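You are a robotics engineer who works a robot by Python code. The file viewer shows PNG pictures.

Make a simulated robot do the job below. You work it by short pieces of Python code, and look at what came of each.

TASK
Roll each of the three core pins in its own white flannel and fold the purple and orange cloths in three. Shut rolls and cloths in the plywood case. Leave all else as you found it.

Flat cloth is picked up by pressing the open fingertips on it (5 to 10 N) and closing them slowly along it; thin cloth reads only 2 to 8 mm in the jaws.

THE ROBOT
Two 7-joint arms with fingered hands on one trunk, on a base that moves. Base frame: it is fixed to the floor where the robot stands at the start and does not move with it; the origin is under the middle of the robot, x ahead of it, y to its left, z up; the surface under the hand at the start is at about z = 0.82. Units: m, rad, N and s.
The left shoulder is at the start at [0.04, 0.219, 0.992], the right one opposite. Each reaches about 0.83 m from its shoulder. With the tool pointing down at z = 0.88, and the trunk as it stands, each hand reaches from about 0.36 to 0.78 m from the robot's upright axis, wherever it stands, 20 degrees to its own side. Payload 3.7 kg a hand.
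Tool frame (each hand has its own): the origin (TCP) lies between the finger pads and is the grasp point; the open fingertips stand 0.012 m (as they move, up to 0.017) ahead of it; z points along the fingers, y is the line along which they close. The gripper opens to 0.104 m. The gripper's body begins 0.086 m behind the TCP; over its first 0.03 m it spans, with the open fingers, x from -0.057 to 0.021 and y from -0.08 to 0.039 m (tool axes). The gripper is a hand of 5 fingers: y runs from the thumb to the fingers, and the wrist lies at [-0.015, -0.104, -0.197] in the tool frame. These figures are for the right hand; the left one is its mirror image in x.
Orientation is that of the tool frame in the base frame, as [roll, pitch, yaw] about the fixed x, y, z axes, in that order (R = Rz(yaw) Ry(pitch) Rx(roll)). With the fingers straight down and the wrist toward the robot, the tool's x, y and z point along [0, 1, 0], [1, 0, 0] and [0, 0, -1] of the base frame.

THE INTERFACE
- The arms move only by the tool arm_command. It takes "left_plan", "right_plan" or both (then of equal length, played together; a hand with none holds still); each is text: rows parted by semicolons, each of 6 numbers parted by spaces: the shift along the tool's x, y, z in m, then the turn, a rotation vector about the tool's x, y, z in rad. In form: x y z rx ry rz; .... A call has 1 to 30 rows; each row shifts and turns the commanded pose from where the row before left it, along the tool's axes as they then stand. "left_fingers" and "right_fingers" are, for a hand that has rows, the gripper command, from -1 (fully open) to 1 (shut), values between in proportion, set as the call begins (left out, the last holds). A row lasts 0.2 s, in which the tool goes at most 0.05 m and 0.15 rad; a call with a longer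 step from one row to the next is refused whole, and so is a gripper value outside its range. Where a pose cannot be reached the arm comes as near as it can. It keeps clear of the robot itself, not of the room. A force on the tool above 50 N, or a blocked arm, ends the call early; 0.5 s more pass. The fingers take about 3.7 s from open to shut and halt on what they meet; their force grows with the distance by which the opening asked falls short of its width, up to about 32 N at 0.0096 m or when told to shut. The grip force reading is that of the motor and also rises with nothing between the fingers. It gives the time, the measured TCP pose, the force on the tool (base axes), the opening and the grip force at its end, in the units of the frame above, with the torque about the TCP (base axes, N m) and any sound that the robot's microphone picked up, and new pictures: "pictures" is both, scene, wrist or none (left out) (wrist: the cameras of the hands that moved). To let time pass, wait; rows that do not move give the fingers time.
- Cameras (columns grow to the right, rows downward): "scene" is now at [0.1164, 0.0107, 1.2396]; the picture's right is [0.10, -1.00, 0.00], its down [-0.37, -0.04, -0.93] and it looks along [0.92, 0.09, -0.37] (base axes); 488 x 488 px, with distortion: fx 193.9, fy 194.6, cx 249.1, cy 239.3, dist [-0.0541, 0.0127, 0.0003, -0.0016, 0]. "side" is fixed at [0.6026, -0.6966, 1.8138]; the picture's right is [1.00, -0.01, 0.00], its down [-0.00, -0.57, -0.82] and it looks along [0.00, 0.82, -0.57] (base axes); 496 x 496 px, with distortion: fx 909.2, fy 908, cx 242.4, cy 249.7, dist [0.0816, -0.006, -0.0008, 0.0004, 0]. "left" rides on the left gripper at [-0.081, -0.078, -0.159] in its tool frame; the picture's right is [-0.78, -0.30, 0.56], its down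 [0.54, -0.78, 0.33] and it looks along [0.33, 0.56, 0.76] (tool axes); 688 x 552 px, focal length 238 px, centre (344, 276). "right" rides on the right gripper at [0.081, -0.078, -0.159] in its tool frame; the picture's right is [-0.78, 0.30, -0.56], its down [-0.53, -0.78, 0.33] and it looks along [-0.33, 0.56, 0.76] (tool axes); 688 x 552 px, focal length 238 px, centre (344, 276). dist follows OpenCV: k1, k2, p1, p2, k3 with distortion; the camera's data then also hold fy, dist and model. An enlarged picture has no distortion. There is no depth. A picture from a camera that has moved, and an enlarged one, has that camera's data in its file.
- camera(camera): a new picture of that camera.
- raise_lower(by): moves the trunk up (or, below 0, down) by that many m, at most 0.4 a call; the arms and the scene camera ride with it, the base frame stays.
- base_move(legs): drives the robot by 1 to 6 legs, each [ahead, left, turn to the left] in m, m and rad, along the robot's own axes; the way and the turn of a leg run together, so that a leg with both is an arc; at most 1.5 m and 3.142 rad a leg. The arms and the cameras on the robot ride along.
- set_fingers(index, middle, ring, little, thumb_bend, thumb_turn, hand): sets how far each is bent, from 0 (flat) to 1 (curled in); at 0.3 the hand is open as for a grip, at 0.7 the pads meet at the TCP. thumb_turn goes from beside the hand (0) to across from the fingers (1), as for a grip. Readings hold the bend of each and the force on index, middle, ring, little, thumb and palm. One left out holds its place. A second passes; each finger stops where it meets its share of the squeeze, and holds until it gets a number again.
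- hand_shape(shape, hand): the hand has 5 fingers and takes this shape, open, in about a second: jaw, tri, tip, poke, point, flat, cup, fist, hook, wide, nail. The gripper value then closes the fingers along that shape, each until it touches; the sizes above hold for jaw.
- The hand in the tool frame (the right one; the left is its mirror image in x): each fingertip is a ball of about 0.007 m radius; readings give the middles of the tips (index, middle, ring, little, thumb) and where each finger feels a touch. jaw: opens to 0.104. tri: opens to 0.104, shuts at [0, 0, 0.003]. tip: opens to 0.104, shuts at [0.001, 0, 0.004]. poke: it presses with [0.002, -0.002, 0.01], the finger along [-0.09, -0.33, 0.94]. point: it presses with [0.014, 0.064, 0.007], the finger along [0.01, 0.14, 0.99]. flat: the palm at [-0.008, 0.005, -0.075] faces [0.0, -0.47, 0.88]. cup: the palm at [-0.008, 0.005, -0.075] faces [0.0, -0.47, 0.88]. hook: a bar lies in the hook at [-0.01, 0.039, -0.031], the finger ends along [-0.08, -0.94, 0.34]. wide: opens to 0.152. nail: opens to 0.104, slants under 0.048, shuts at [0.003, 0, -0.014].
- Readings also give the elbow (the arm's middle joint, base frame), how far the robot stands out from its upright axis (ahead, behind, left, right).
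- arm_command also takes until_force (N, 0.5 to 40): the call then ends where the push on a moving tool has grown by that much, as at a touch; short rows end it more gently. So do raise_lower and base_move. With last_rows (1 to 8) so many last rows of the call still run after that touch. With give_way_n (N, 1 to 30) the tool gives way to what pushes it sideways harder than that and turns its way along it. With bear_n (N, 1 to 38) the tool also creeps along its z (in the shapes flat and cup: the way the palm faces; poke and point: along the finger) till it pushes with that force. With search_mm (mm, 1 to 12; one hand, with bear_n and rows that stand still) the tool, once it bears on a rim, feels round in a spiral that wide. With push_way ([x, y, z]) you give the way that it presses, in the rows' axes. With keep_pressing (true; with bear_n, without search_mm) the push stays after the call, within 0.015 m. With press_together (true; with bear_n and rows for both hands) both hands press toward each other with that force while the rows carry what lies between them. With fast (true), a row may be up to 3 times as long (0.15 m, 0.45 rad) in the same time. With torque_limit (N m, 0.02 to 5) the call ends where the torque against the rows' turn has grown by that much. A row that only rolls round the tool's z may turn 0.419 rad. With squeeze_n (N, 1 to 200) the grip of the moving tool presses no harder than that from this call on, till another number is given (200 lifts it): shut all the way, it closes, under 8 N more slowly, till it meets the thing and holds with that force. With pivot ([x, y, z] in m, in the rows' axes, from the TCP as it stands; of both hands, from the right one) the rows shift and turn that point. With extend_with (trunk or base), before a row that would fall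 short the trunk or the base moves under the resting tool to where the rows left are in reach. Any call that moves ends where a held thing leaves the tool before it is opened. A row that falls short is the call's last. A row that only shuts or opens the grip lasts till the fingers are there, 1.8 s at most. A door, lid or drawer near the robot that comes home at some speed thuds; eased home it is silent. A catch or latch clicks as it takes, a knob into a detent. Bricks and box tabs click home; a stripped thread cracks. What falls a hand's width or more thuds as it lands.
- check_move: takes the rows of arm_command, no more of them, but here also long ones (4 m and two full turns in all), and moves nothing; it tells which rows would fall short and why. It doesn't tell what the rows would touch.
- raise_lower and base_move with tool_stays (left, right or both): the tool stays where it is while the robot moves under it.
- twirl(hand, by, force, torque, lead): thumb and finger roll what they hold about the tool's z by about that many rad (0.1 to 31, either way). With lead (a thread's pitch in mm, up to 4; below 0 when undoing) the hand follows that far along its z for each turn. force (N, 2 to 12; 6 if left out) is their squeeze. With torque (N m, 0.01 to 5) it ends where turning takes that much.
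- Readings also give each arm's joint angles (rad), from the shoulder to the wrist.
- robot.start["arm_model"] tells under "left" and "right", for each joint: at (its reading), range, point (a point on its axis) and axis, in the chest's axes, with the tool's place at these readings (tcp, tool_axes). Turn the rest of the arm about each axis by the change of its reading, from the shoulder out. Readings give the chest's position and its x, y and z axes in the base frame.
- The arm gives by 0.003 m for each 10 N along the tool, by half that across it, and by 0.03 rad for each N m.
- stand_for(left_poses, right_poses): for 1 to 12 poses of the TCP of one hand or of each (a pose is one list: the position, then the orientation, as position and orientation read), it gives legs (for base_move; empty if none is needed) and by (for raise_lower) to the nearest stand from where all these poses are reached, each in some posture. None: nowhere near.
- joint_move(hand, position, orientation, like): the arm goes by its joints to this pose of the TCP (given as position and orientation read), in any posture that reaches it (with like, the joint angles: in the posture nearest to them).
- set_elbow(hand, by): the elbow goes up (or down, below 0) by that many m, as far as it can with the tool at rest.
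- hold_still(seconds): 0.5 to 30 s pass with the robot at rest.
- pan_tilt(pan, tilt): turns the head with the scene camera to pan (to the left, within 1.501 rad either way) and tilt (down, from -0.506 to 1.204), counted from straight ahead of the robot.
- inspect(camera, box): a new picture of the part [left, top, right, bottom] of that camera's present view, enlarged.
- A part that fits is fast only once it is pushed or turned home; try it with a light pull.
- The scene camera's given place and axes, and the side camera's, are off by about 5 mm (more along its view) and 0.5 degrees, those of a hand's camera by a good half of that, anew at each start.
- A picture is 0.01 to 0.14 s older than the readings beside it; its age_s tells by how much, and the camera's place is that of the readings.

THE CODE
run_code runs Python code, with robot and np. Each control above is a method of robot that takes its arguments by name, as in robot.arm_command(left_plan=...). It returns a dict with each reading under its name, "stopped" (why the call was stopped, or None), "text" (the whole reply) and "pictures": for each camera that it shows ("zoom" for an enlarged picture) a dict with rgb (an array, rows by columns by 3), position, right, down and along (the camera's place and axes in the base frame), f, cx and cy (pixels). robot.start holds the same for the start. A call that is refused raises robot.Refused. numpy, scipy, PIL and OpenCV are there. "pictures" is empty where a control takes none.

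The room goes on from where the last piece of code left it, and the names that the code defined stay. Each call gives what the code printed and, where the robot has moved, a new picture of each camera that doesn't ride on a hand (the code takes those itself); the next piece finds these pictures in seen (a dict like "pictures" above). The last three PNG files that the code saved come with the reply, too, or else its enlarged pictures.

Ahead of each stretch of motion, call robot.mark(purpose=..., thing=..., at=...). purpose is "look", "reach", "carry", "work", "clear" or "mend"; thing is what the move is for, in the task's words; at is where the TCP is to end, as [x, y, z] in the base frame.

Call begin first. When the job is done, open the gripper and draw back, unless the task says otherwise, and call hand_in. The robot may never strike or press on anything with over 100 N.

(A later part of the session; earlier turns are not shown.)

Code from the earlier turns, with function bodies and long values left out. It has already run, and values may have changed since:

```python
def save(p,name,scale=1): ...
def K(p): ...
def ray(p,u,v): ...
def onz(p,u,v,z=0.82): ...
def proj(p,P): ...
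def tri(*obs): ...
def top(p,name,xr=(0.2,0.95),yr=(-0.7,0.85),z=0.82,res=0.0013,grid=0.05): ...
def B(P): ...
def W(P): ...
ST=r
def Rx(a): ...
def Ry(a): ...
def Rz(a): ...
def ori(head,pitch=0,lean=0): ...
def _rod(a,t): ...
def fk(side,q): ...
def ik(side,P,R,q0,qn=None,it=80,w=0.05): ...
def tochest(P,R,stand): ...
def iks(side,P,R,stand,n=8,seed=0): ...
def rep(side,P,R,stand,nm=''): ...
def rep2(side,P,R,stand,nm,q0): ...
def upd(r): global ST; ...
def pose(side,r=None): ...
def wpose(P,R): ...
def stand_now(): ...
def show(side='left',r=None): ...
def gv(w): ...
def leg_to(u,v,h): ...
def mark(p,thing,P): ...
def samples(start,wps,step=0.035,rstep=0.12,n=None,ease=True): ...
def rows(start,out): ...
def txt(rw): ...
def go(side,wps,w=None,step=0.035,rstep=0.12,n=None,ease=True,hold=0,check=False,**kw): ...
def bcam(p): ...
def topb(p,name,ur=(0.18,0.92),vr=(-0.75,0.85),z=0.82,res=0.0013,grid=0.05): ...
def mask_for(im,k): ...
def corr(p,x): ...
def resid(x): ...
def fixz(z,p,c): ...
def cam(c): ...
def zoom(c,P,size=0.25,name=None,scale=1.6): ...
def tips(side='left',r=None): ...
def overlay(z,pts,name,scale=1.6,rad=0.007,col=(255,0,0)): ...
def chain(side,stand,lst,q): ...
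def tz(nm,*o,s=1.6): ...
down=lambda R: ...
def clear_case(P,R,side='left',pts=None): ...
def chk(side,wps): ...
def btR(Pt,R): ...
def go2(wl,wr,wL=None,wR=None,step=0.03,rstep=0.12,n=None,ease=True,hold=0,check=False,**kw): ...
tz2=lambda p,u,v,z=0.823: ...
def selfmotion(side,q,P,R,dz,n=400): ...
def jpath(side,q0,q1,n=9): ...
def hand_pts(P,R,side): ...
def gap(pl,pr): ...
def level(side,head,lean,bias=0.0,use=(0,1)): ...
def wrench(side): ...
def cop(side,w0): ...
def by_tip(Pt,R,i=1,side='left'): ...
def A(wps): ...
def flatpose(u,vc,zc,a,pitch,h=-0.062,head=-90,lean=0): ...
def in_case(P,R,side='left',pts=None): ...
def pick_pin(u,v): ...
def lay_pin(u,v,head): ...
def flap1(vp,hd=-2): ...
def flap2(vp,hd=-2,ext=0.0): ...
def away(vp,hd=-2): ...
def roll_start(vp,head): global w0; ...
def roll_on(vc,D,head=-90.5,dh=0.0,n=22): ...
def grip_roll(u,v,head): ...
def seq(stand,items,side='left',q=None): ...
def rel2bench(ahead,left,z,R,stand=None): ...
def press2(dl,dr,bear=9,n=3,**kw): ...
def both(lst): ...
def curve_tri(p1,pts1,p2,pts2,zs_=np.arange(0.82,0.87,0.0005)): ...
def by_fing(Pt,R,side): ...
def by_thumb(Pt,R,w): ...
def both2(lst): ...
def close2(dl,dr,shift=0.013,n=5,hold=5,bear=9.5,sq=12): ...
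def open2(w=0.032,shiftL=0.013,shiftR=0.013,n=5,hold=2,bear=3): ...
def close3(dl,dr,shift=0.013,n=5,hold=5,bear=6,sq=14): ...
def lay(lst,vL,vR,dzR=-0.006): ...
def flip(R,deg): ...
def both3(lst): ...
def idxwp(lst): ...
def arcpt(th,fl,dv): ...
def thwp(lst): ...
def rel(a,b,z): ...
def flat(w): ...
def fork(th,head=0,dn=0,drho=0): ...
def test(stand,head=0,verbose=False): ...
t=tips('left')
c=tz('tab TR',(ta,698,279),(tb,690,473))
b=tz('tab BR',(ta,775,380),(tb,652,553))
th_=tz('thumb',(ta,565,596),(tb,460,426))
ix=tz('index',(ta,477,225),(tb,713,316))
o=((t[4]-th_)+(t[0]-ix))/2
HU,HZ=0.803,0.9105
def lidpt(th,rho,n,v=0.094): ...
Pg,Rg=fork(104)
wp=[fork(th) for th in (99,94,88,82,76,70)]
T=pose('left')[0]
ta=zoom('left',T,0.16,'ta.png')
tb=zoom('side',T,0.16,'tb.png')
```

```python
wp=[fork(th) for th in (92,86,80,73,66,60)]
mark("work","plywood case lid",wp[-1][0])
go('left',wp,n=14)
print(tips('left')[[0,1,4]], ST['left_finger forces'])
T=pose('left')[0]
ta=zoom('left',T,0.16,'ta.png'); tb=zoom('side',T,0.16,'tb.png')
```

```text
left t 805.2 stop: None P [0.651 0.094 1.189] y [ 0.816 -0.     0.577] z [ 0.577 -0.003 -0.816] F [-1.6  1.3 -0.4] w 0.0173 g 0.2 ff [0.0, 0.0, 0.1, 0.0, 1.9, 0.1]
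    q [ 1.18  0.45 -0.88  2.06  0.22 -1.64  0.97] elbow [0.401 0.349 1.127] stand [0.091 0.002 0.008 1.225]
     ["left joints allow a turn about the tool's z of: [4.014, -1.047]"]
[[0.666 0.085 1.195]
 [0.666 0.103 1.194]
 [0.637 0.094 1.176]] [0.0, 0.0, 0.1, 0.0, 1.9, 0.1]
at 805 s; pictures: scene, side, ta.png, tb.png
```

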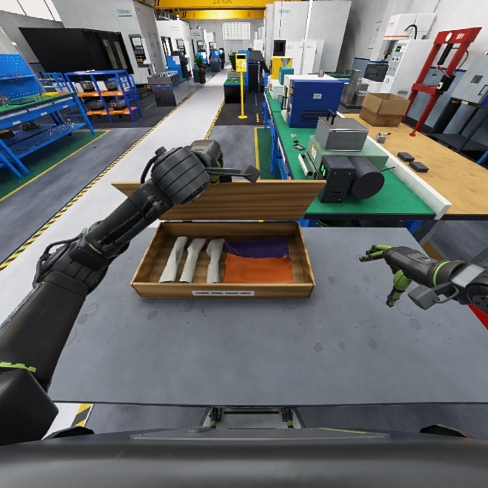

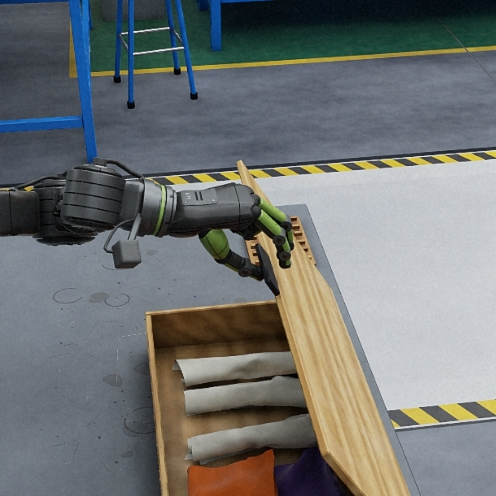

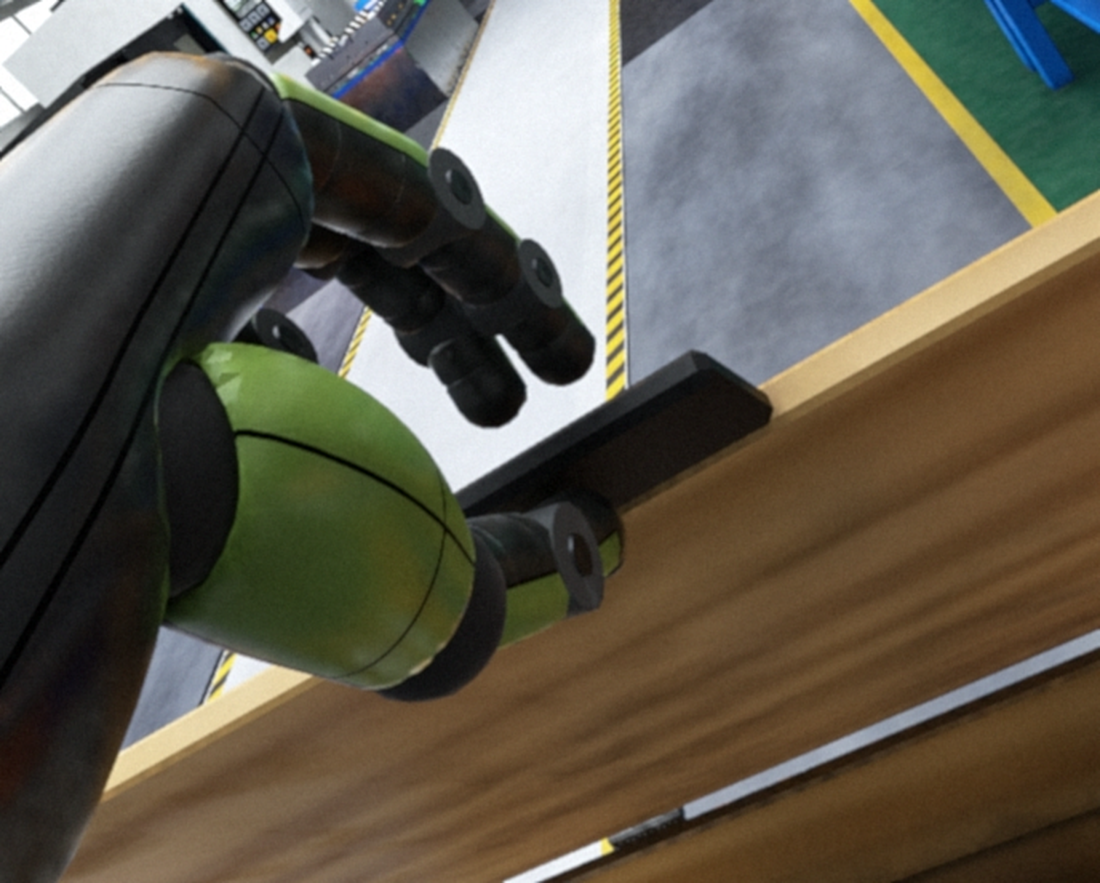

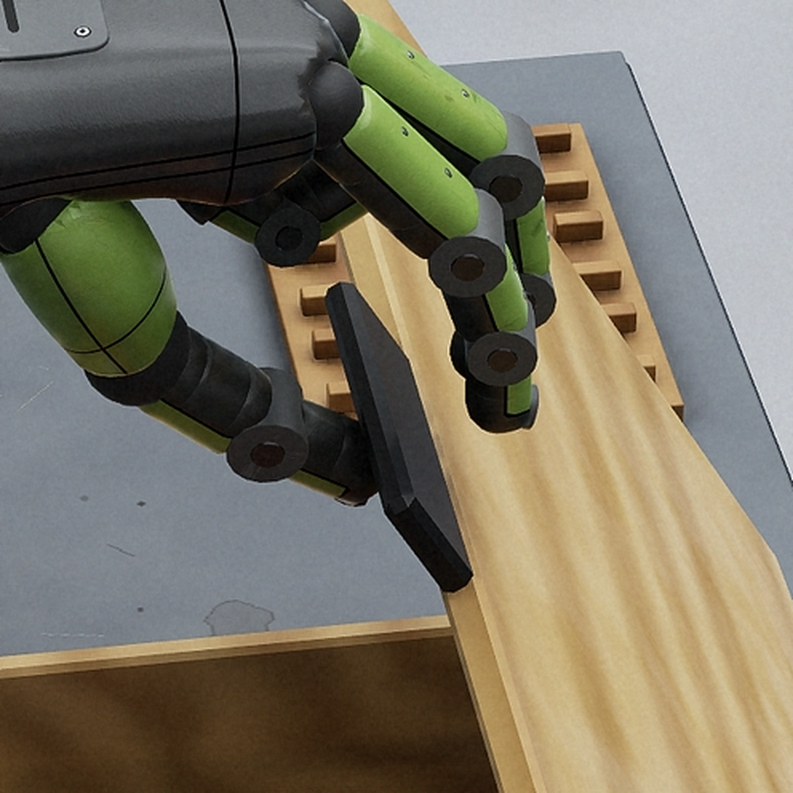

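```python
c=tz('tab TR',(ta,697,358),(tb,398,506)); b=tz('tab BR',(ta,768,412),(tb,456,584)); ix=tz('index',(ta,556,348),(tb,500,402))
t=tips('left'); o=t[0]-ix; print(o)
for nm_,X in (('tip',c+o),('root',b+o),('thumb',t[4]),('idx',t[0])):
    du,dz=HU-X[0],X[2]-HZ; print(nm_,round(np.hypot(du,dz),4),round(np.degrees(np.arctan2(dz,du)),1))
```

```text
tab TR [0.645 0.06  1.19 ] [0.0024, 0.0024]
tab BR [0.657 0.061 1.167] [0.0011, 0.0011]
index [0.67  0.089 1.193] [0.0027, 0.0027]
[-0.004 -0.003  0.002]
tip 0.3249 60.2
root 0.2992 60.0
thumb 0.3126 58.0
idx 0.3158 64.4
at 805 s; pictures: none, as the robot has not moved
```

```python
wp=[fork(th) for th in (53,46,39,32,25,18,10)]
print(go('left',wp+[fork(5),fork(0),fork(-2)],check=True)[:200])
mark("work","plywood case lid",wp[-1][0])
go('left',wp,n=18)
print(tips('left')[[0,1,4]], ST['left_finger forces'])
T=pose('left')[0]
ta=zoom('left',T,0.2,'ta.png'); tb=zoom('side',T,0.16,'tb.png'); tc=zoom('right',T,0.25,'tc.png')
```

```text
every row is in reach
left fingertips at the last pose, as now bent (base frame): [[0.484, 0.156, 0.921], [0.481, 0.174, 0.921], [0.416, 0.18, 0.925], [0.409, 0.191, 0.927], [0.467, 0.162, 0.891]]
left t 809.2 stop: None P [0.495 0.094 0.973] y [ 0.491 -0.002  0.871] z [ 0.871  0.008 -0.491] F [-0.2  3.3 -2.2] w 0.018 g 0.0 ff [0.0, 0.0, 0.0, 0.0, 3.9, 0.1]
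    q [ 0.55  0.66 -1.58  2.22 -1.17 -1.58  1.58] elbow [0.261 0.402 1.001] stand [0.091 0.002 0.008 1.225]
     ["left joints allow a turn about the tool's z of: [3.84, -1.92]"]
[[0.506 0.085 0.986]
 [0.506 0.103 0.985]
 [0.489 0.094 0.957]] [0.0, 0.0, 0.0, 0.0, 3.9, 0.1]
at 809 s; pictures: scene, side, ta.png, tb.png, tc.png
```

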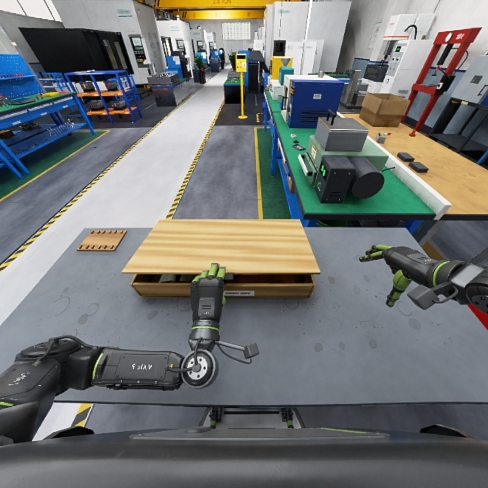

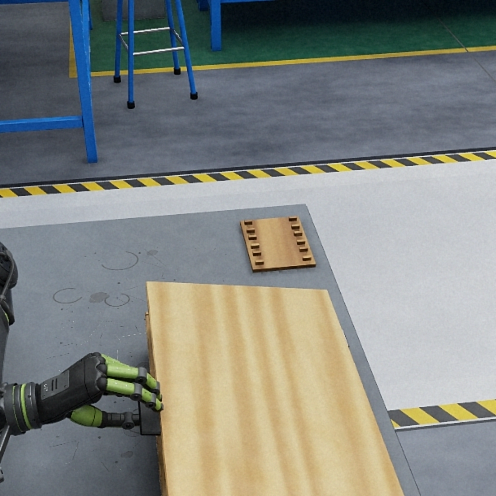

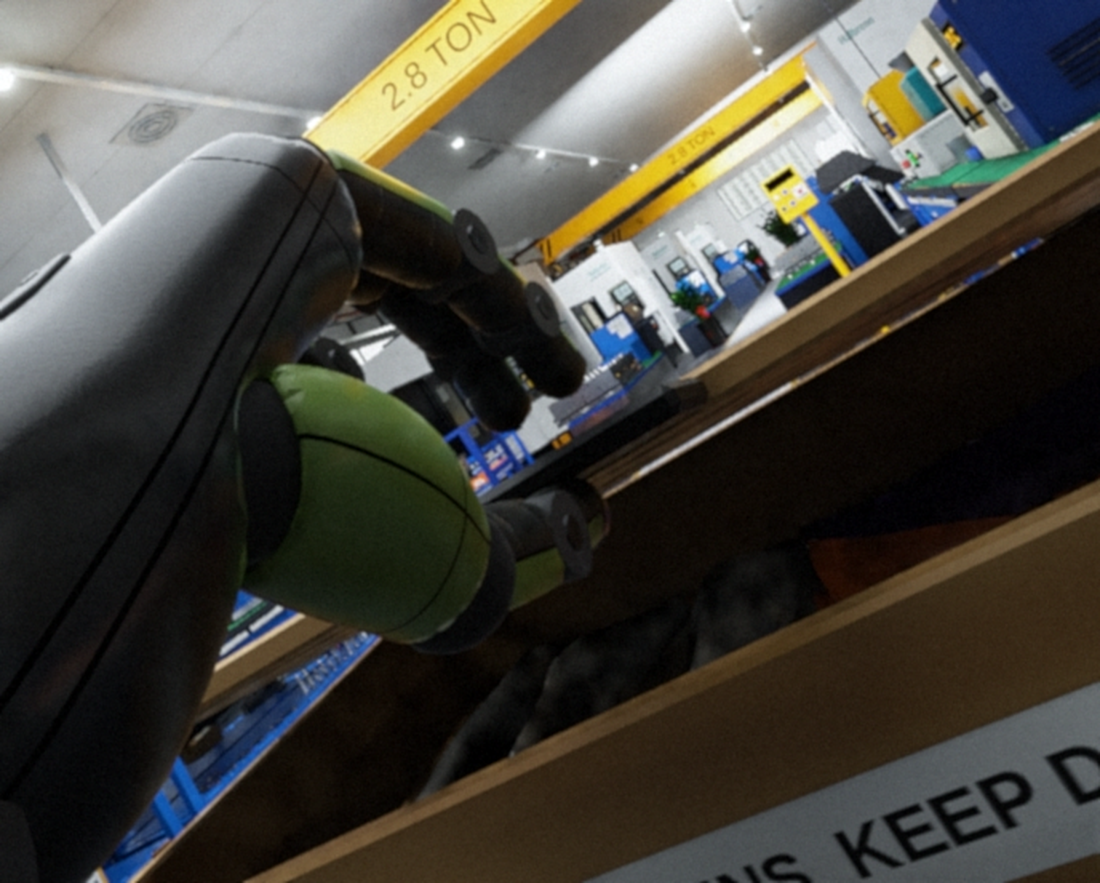

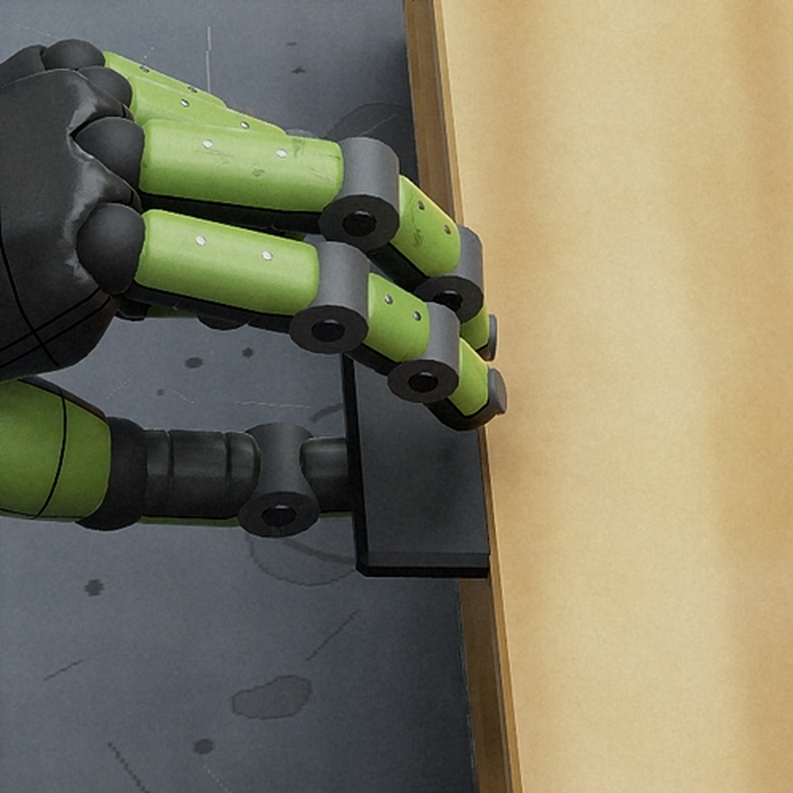

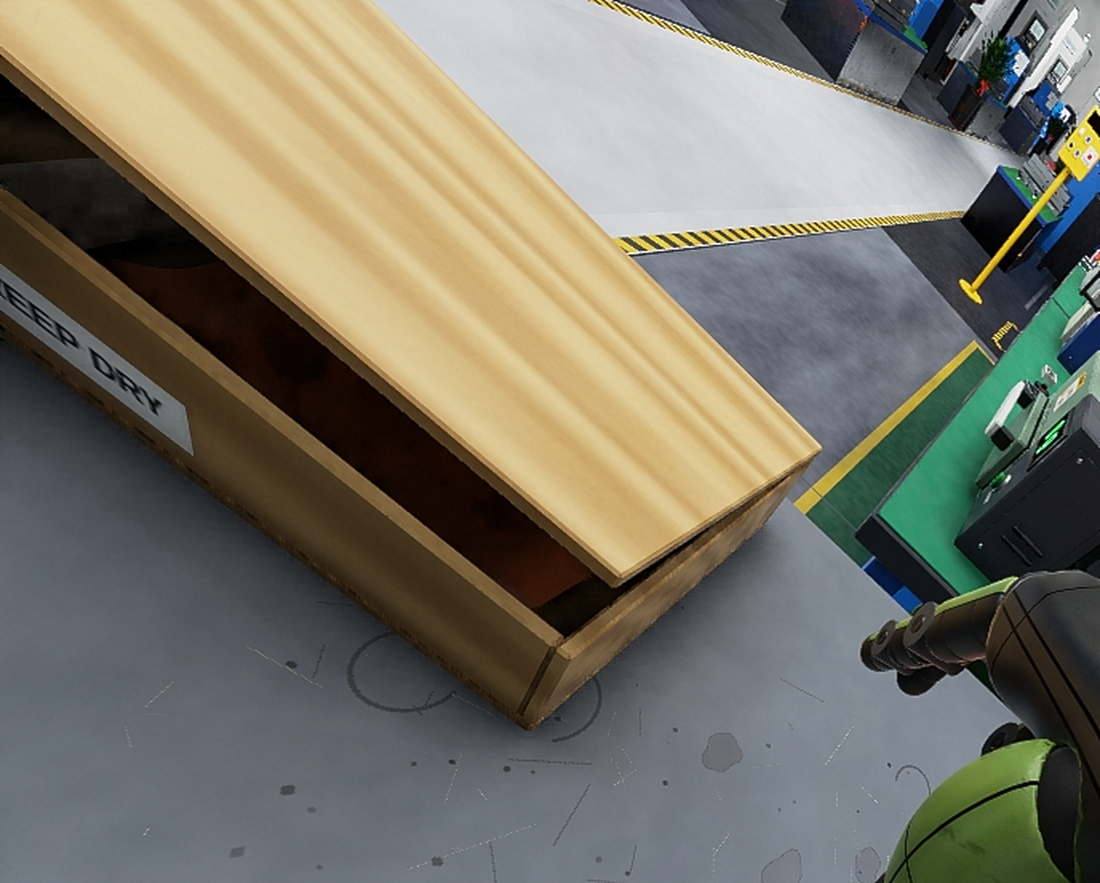

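```python
ths=[8.6,6.8,5.1,3.7,2.6,1.8,1.2,0.7,0.3,-0.1,-0.5,-0.9]
wp=[fork(th,drho=-0.001) for th in ths]
mark("work","plywood case lid",wp[-1][0])
r=upd(robot.arm_command(left_plan=txt(rows(pose('left'),wp)))); show('left')
print([l for l in r['text'].split('\n') if 'sound' in l.lower() or 'hear' in l.lower()], tips('left')[[0,1,4]], ST['left_finger forces'])
T=pose('left')[0]
ta=zoom('left',T,0.2,'ta.png'); tc=zoom('right',np.array([0.52,-0.1,0.9]),0.3,'tc.png')
```

```text
left t 812.7 stop: None P [0.491 0.093 0.914] y [ 0.422 -0.002  0.906] z [ 0.906 -0.007 -0.423] F [-0.6  2.2  1.7] w 0.0168 g 0.1 ff [0.0, 0.1, 0.0, 0.1, 0.1, 0.0]
    q [ 0.48  0.62 -1.65  1.98 -1.34 -1.57  1.8 ] elbow [0.248 0.391 0.986] stand [0.091 0.002 0.008 1.225]
     ["left joints allow a turn about the tool's z of: [4.887, -2.443]"]
[] [[0.501 0.084 0.928]
 [0.502 0.101 0.927]
 [0.487 0.092 0.898]] [0.0, 0.1, 0.0, 0.1, 0.1, 0.0]
at 813 s; pictures: scene, side, ta.png, tc.png
```

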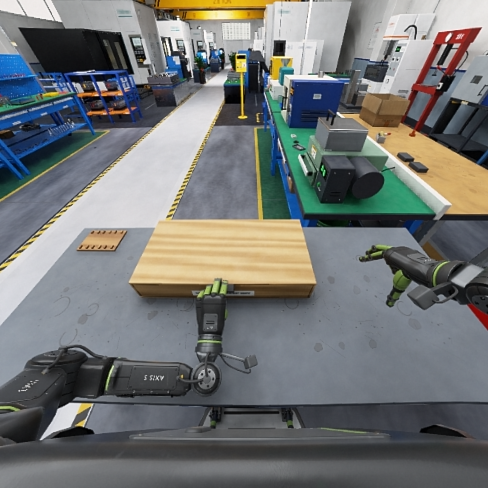

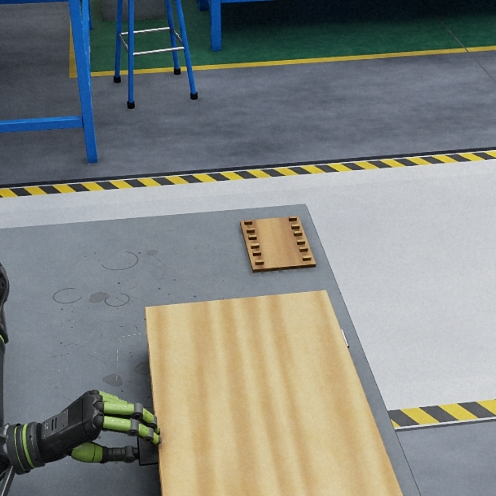

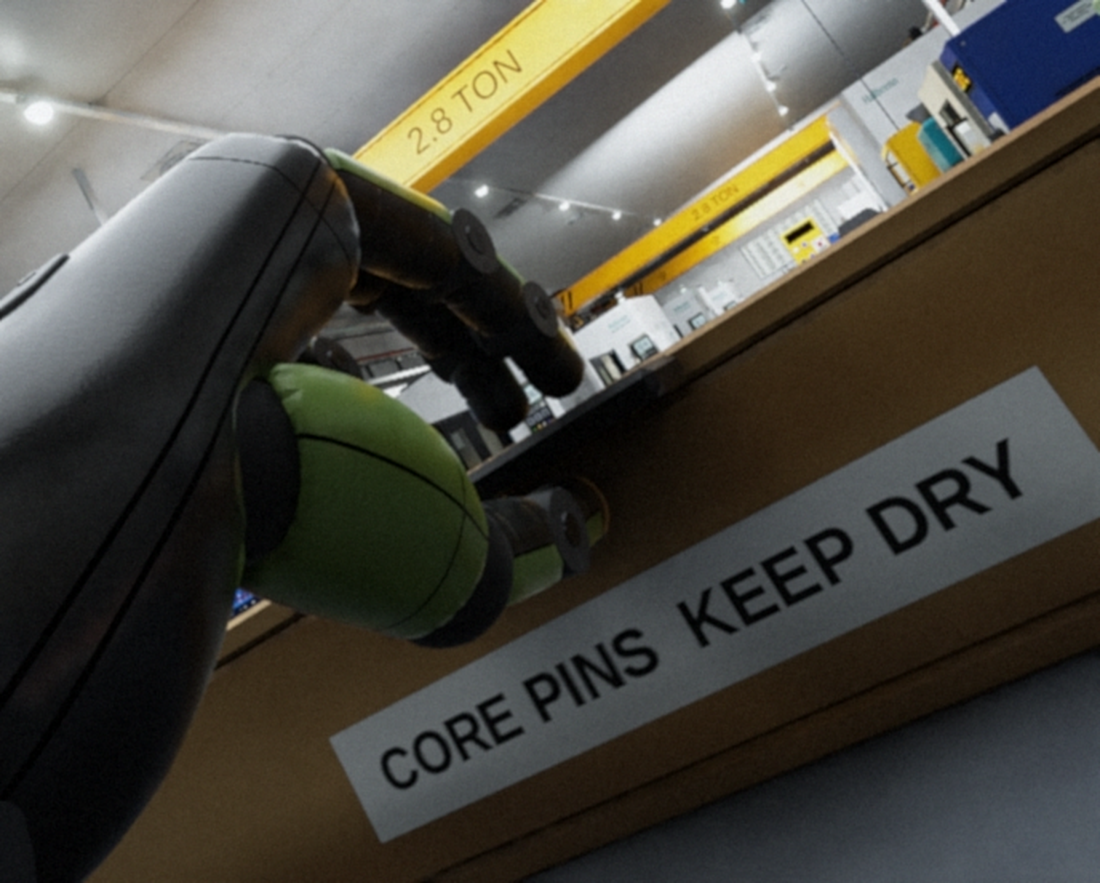

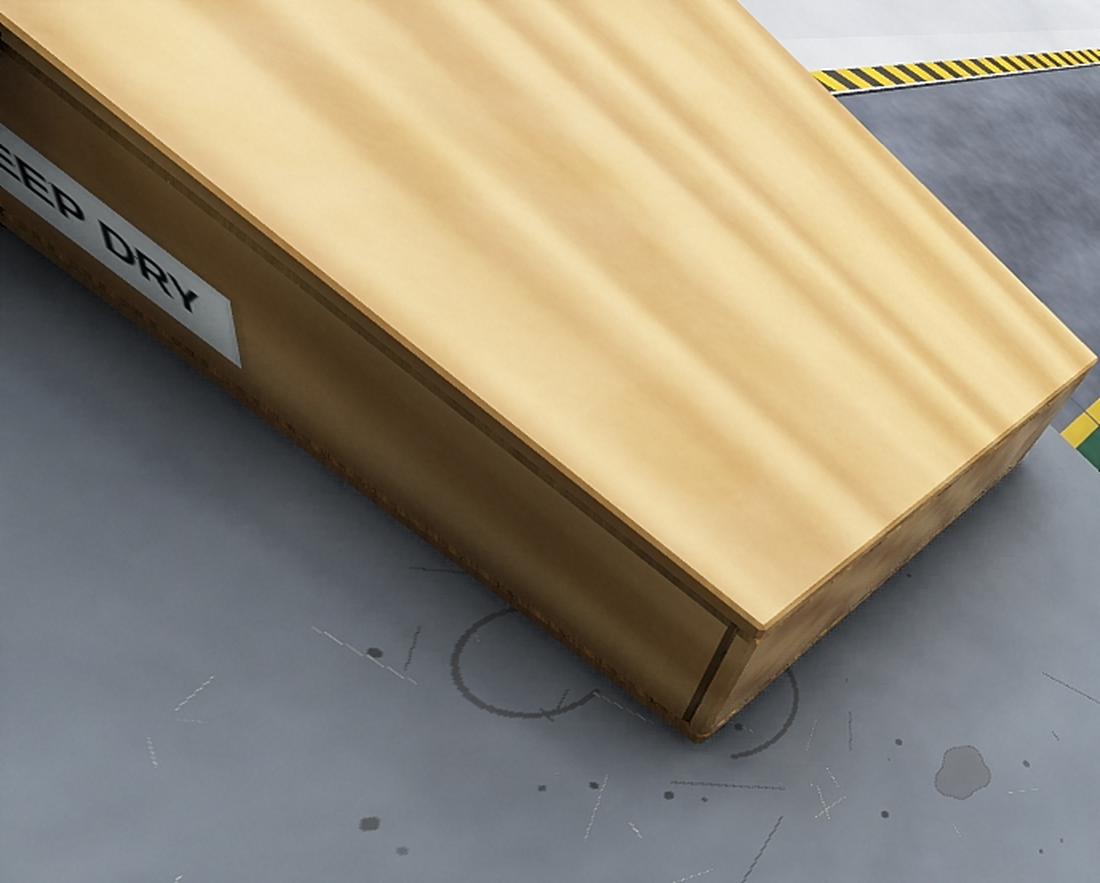

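```python
P,R=pose('left')
wp=[(P+[-0.028,0.008,0.002],R),(P+[-0.05,0.06,0.022],ori(-3,-58)),(np.array([0.43,0.27,0.985]),ori(-8,-42)),(np.array([0.425,0.39,1.025]),ori(-12,-28))]
c=go('left',wp,n=14,check=True); print(c[:200])
if c.startswith('every row'):
    mark("clear","plywood case lid",wp[-1][0])
    go('left',wp,n=14,w=0.104,squeeze_n=200)
    print(ST['left_grip_width'],ST['right_grip_width'],[l for l in ST['text'].split('\n') if 'sound' in l.lower()])
    save(cam('scene'),'s.png',2); zoom('scene',np.array([0.6,0.096,0.88]),0.75,'zs.png'); zoom('right',np.array([0.52,-0.1,0.9]),0.3,'zr.png')
```

```text
left hand would fall short: row 8, 9, 10, 11, 12 (row 8: joint 4 at its end (1 is at the shoulder); short by 0.027 m and 0.07 rad; another posture of the arm reaches the last pose; with extend_with th
at 813 s; pictures: scene, side
```

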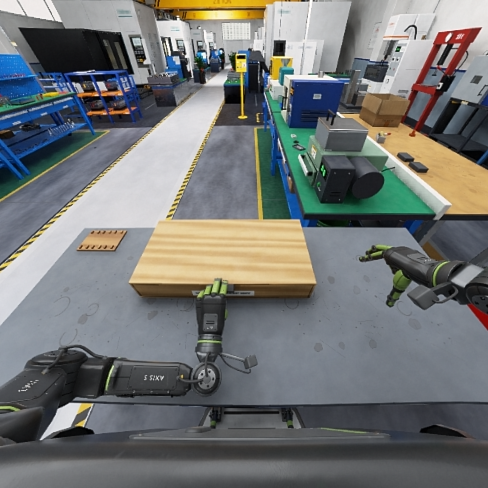

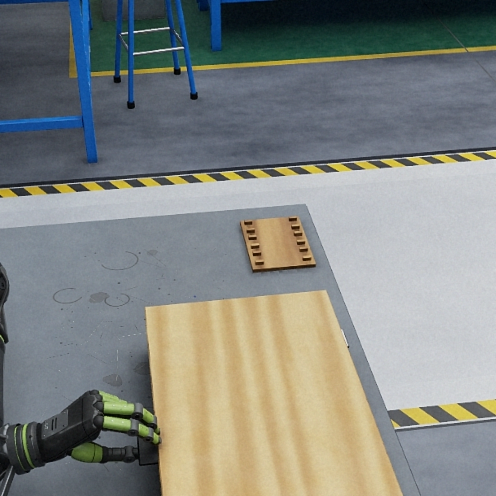

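```python
wp=[(P+[-0.025,0,0.001],R),(P+[-0.036,0,0.015],R),(P+[-0.04,0,0.04],R)]
c=go('left',wp,n=9,check=True); print(c[:100])
if c.startswith('every row'):
    mark("clear","plywood case lid",wp[-1][0]+[-0.15,0,0])
    go('left',wp,n=9,w=0.104,squeeze_n=200)
    upd(robot.base_move(legs=[[-0.15,0,0]])); show('left'); show('right')
    save(cam('scene'),'s.png',2); zoom('left',np.array([0.505,0.05,0.9]),0.45,'zl.png'); zoom('right',np.array([0.55,-0.05,0.88]),0.5,'zr.png')
```

```text
every row is in reach
left fingertips at the last pose, as now bent (base frame): [[0.445, 0.15, 0.9
left t 814.9 stop: None P [0.451 0.093 0.955] y [0.418 0.004 0.908] z [ 0.908 -0.009 -0.418] F [-0.6  2.5  1.6] w 0.0985 g 0.0 ff [0.0, 0.1, 0.0, 0.0, 0.1, 0.0]
    q [ 0.44  0.66 -1.68  2.17 -1.4  -1.63  1.65] elbow [0.235 0.401 0.987] stand [0.091 0.002 0.008 1.226]
     ["left joints allow a turn about the tool's z of: [1.745, -2.443]"]
left t 816.8 stop: None P [0.3   0.092 0.955] y [0.416 0.003 0.909] z [ 0.909 -0.011 -0.416] F [-0.9  2.4  1.9] w 0.0985 g 0.1 ff [0.1, 0.0, 0.0, 0.0, 0.0, 0.0]
    q [ 0.44  0.65 -1.68  2.17 -1.4  -1.63  1.66] elbow [0.086 0.4   0.987] stand [-0.064  0.004  0.002  1.226]
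right t 816.8 stop: None P [ 0.297 -0.305  1.02 ] y [0.97  0.171 0.172] z [ 0.169  0.032 -0.985] F [0.2 0.8 0. ] w 0.1029 g 0.0 ff [0.0, 0.0, 0.0, 0.0, 0.1, 0.0]
    q [-0.32  1.03  0.46  2.51  0.95 -1.29  0.46] elbow [-0.055 -0.493  1.073] stand [-0.064  0.004  0.002  1.226]
at 817 s; pictures: scene, side, s.png, zl.png, zr.png
```

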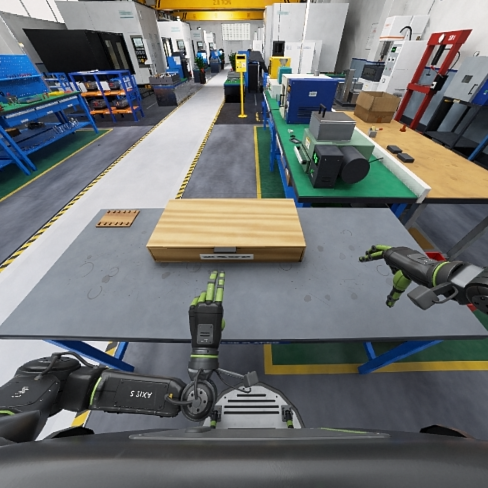

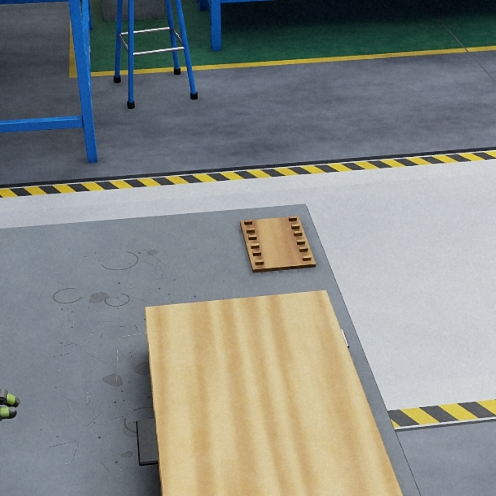

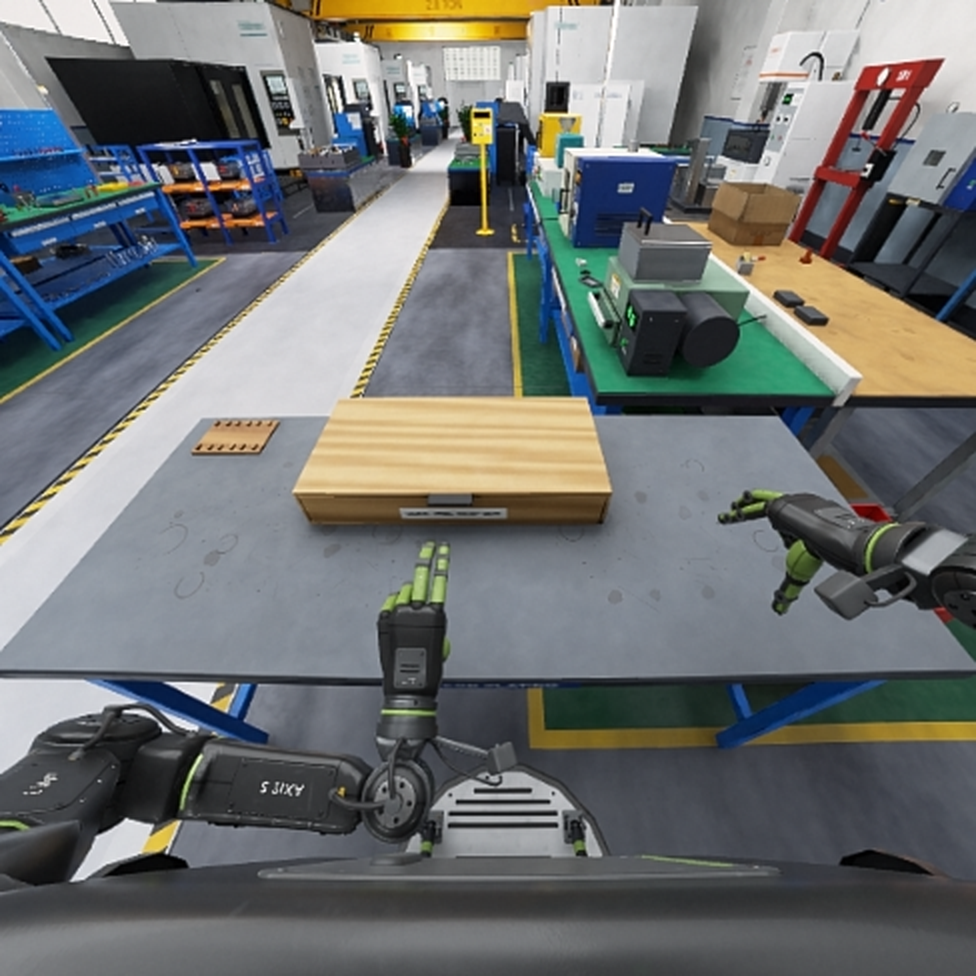

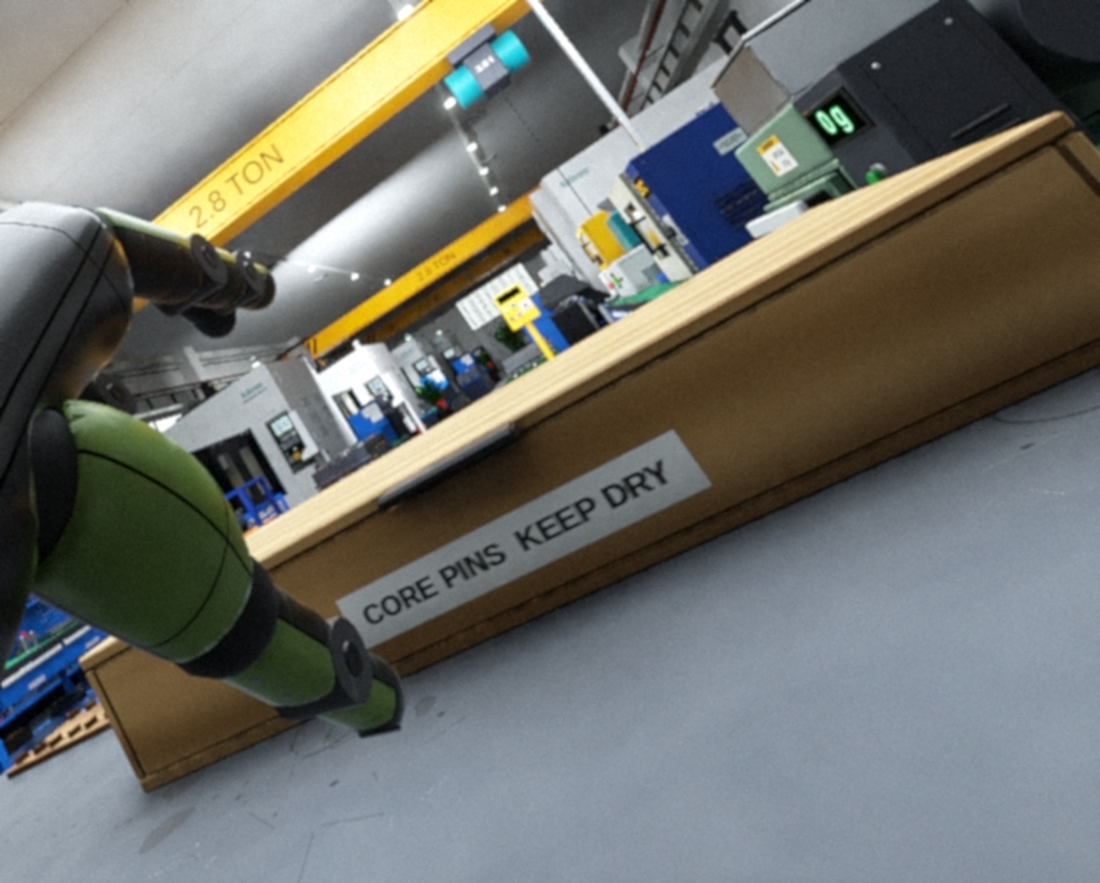

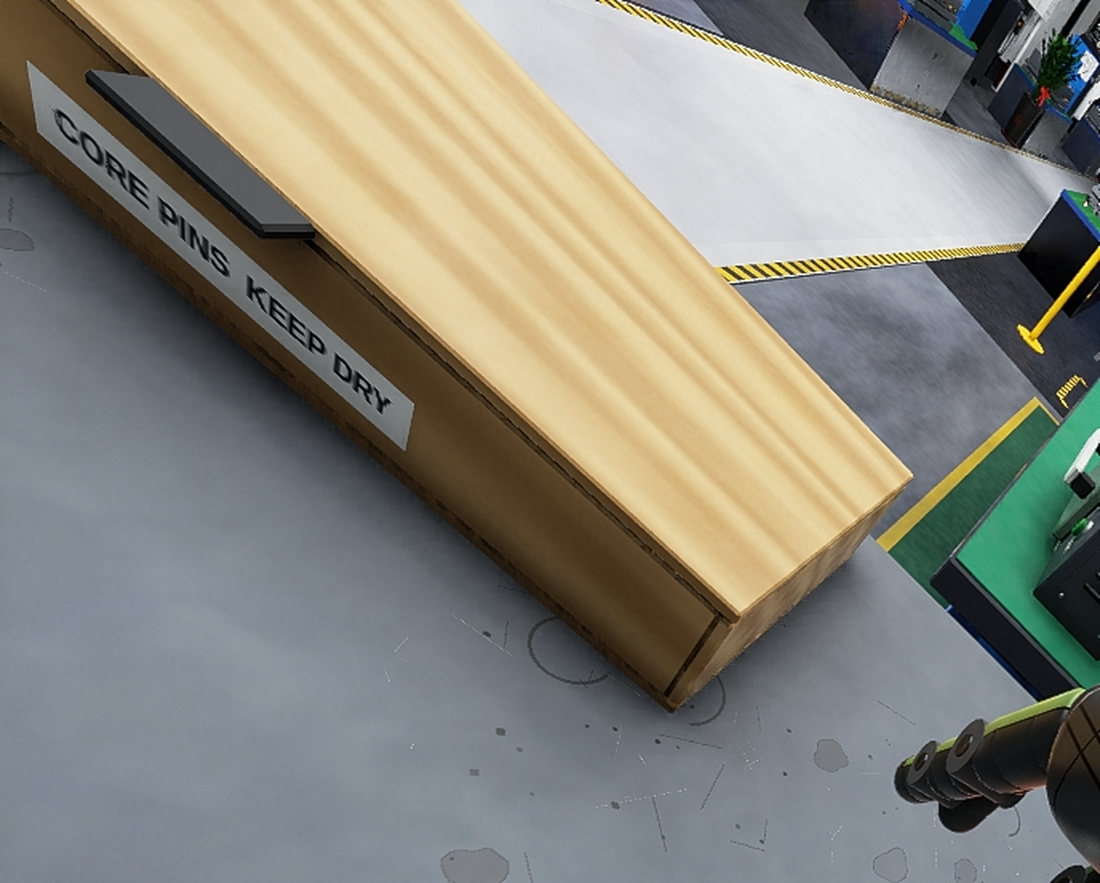

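Request:
hand_in()

```text
Handed in.
```

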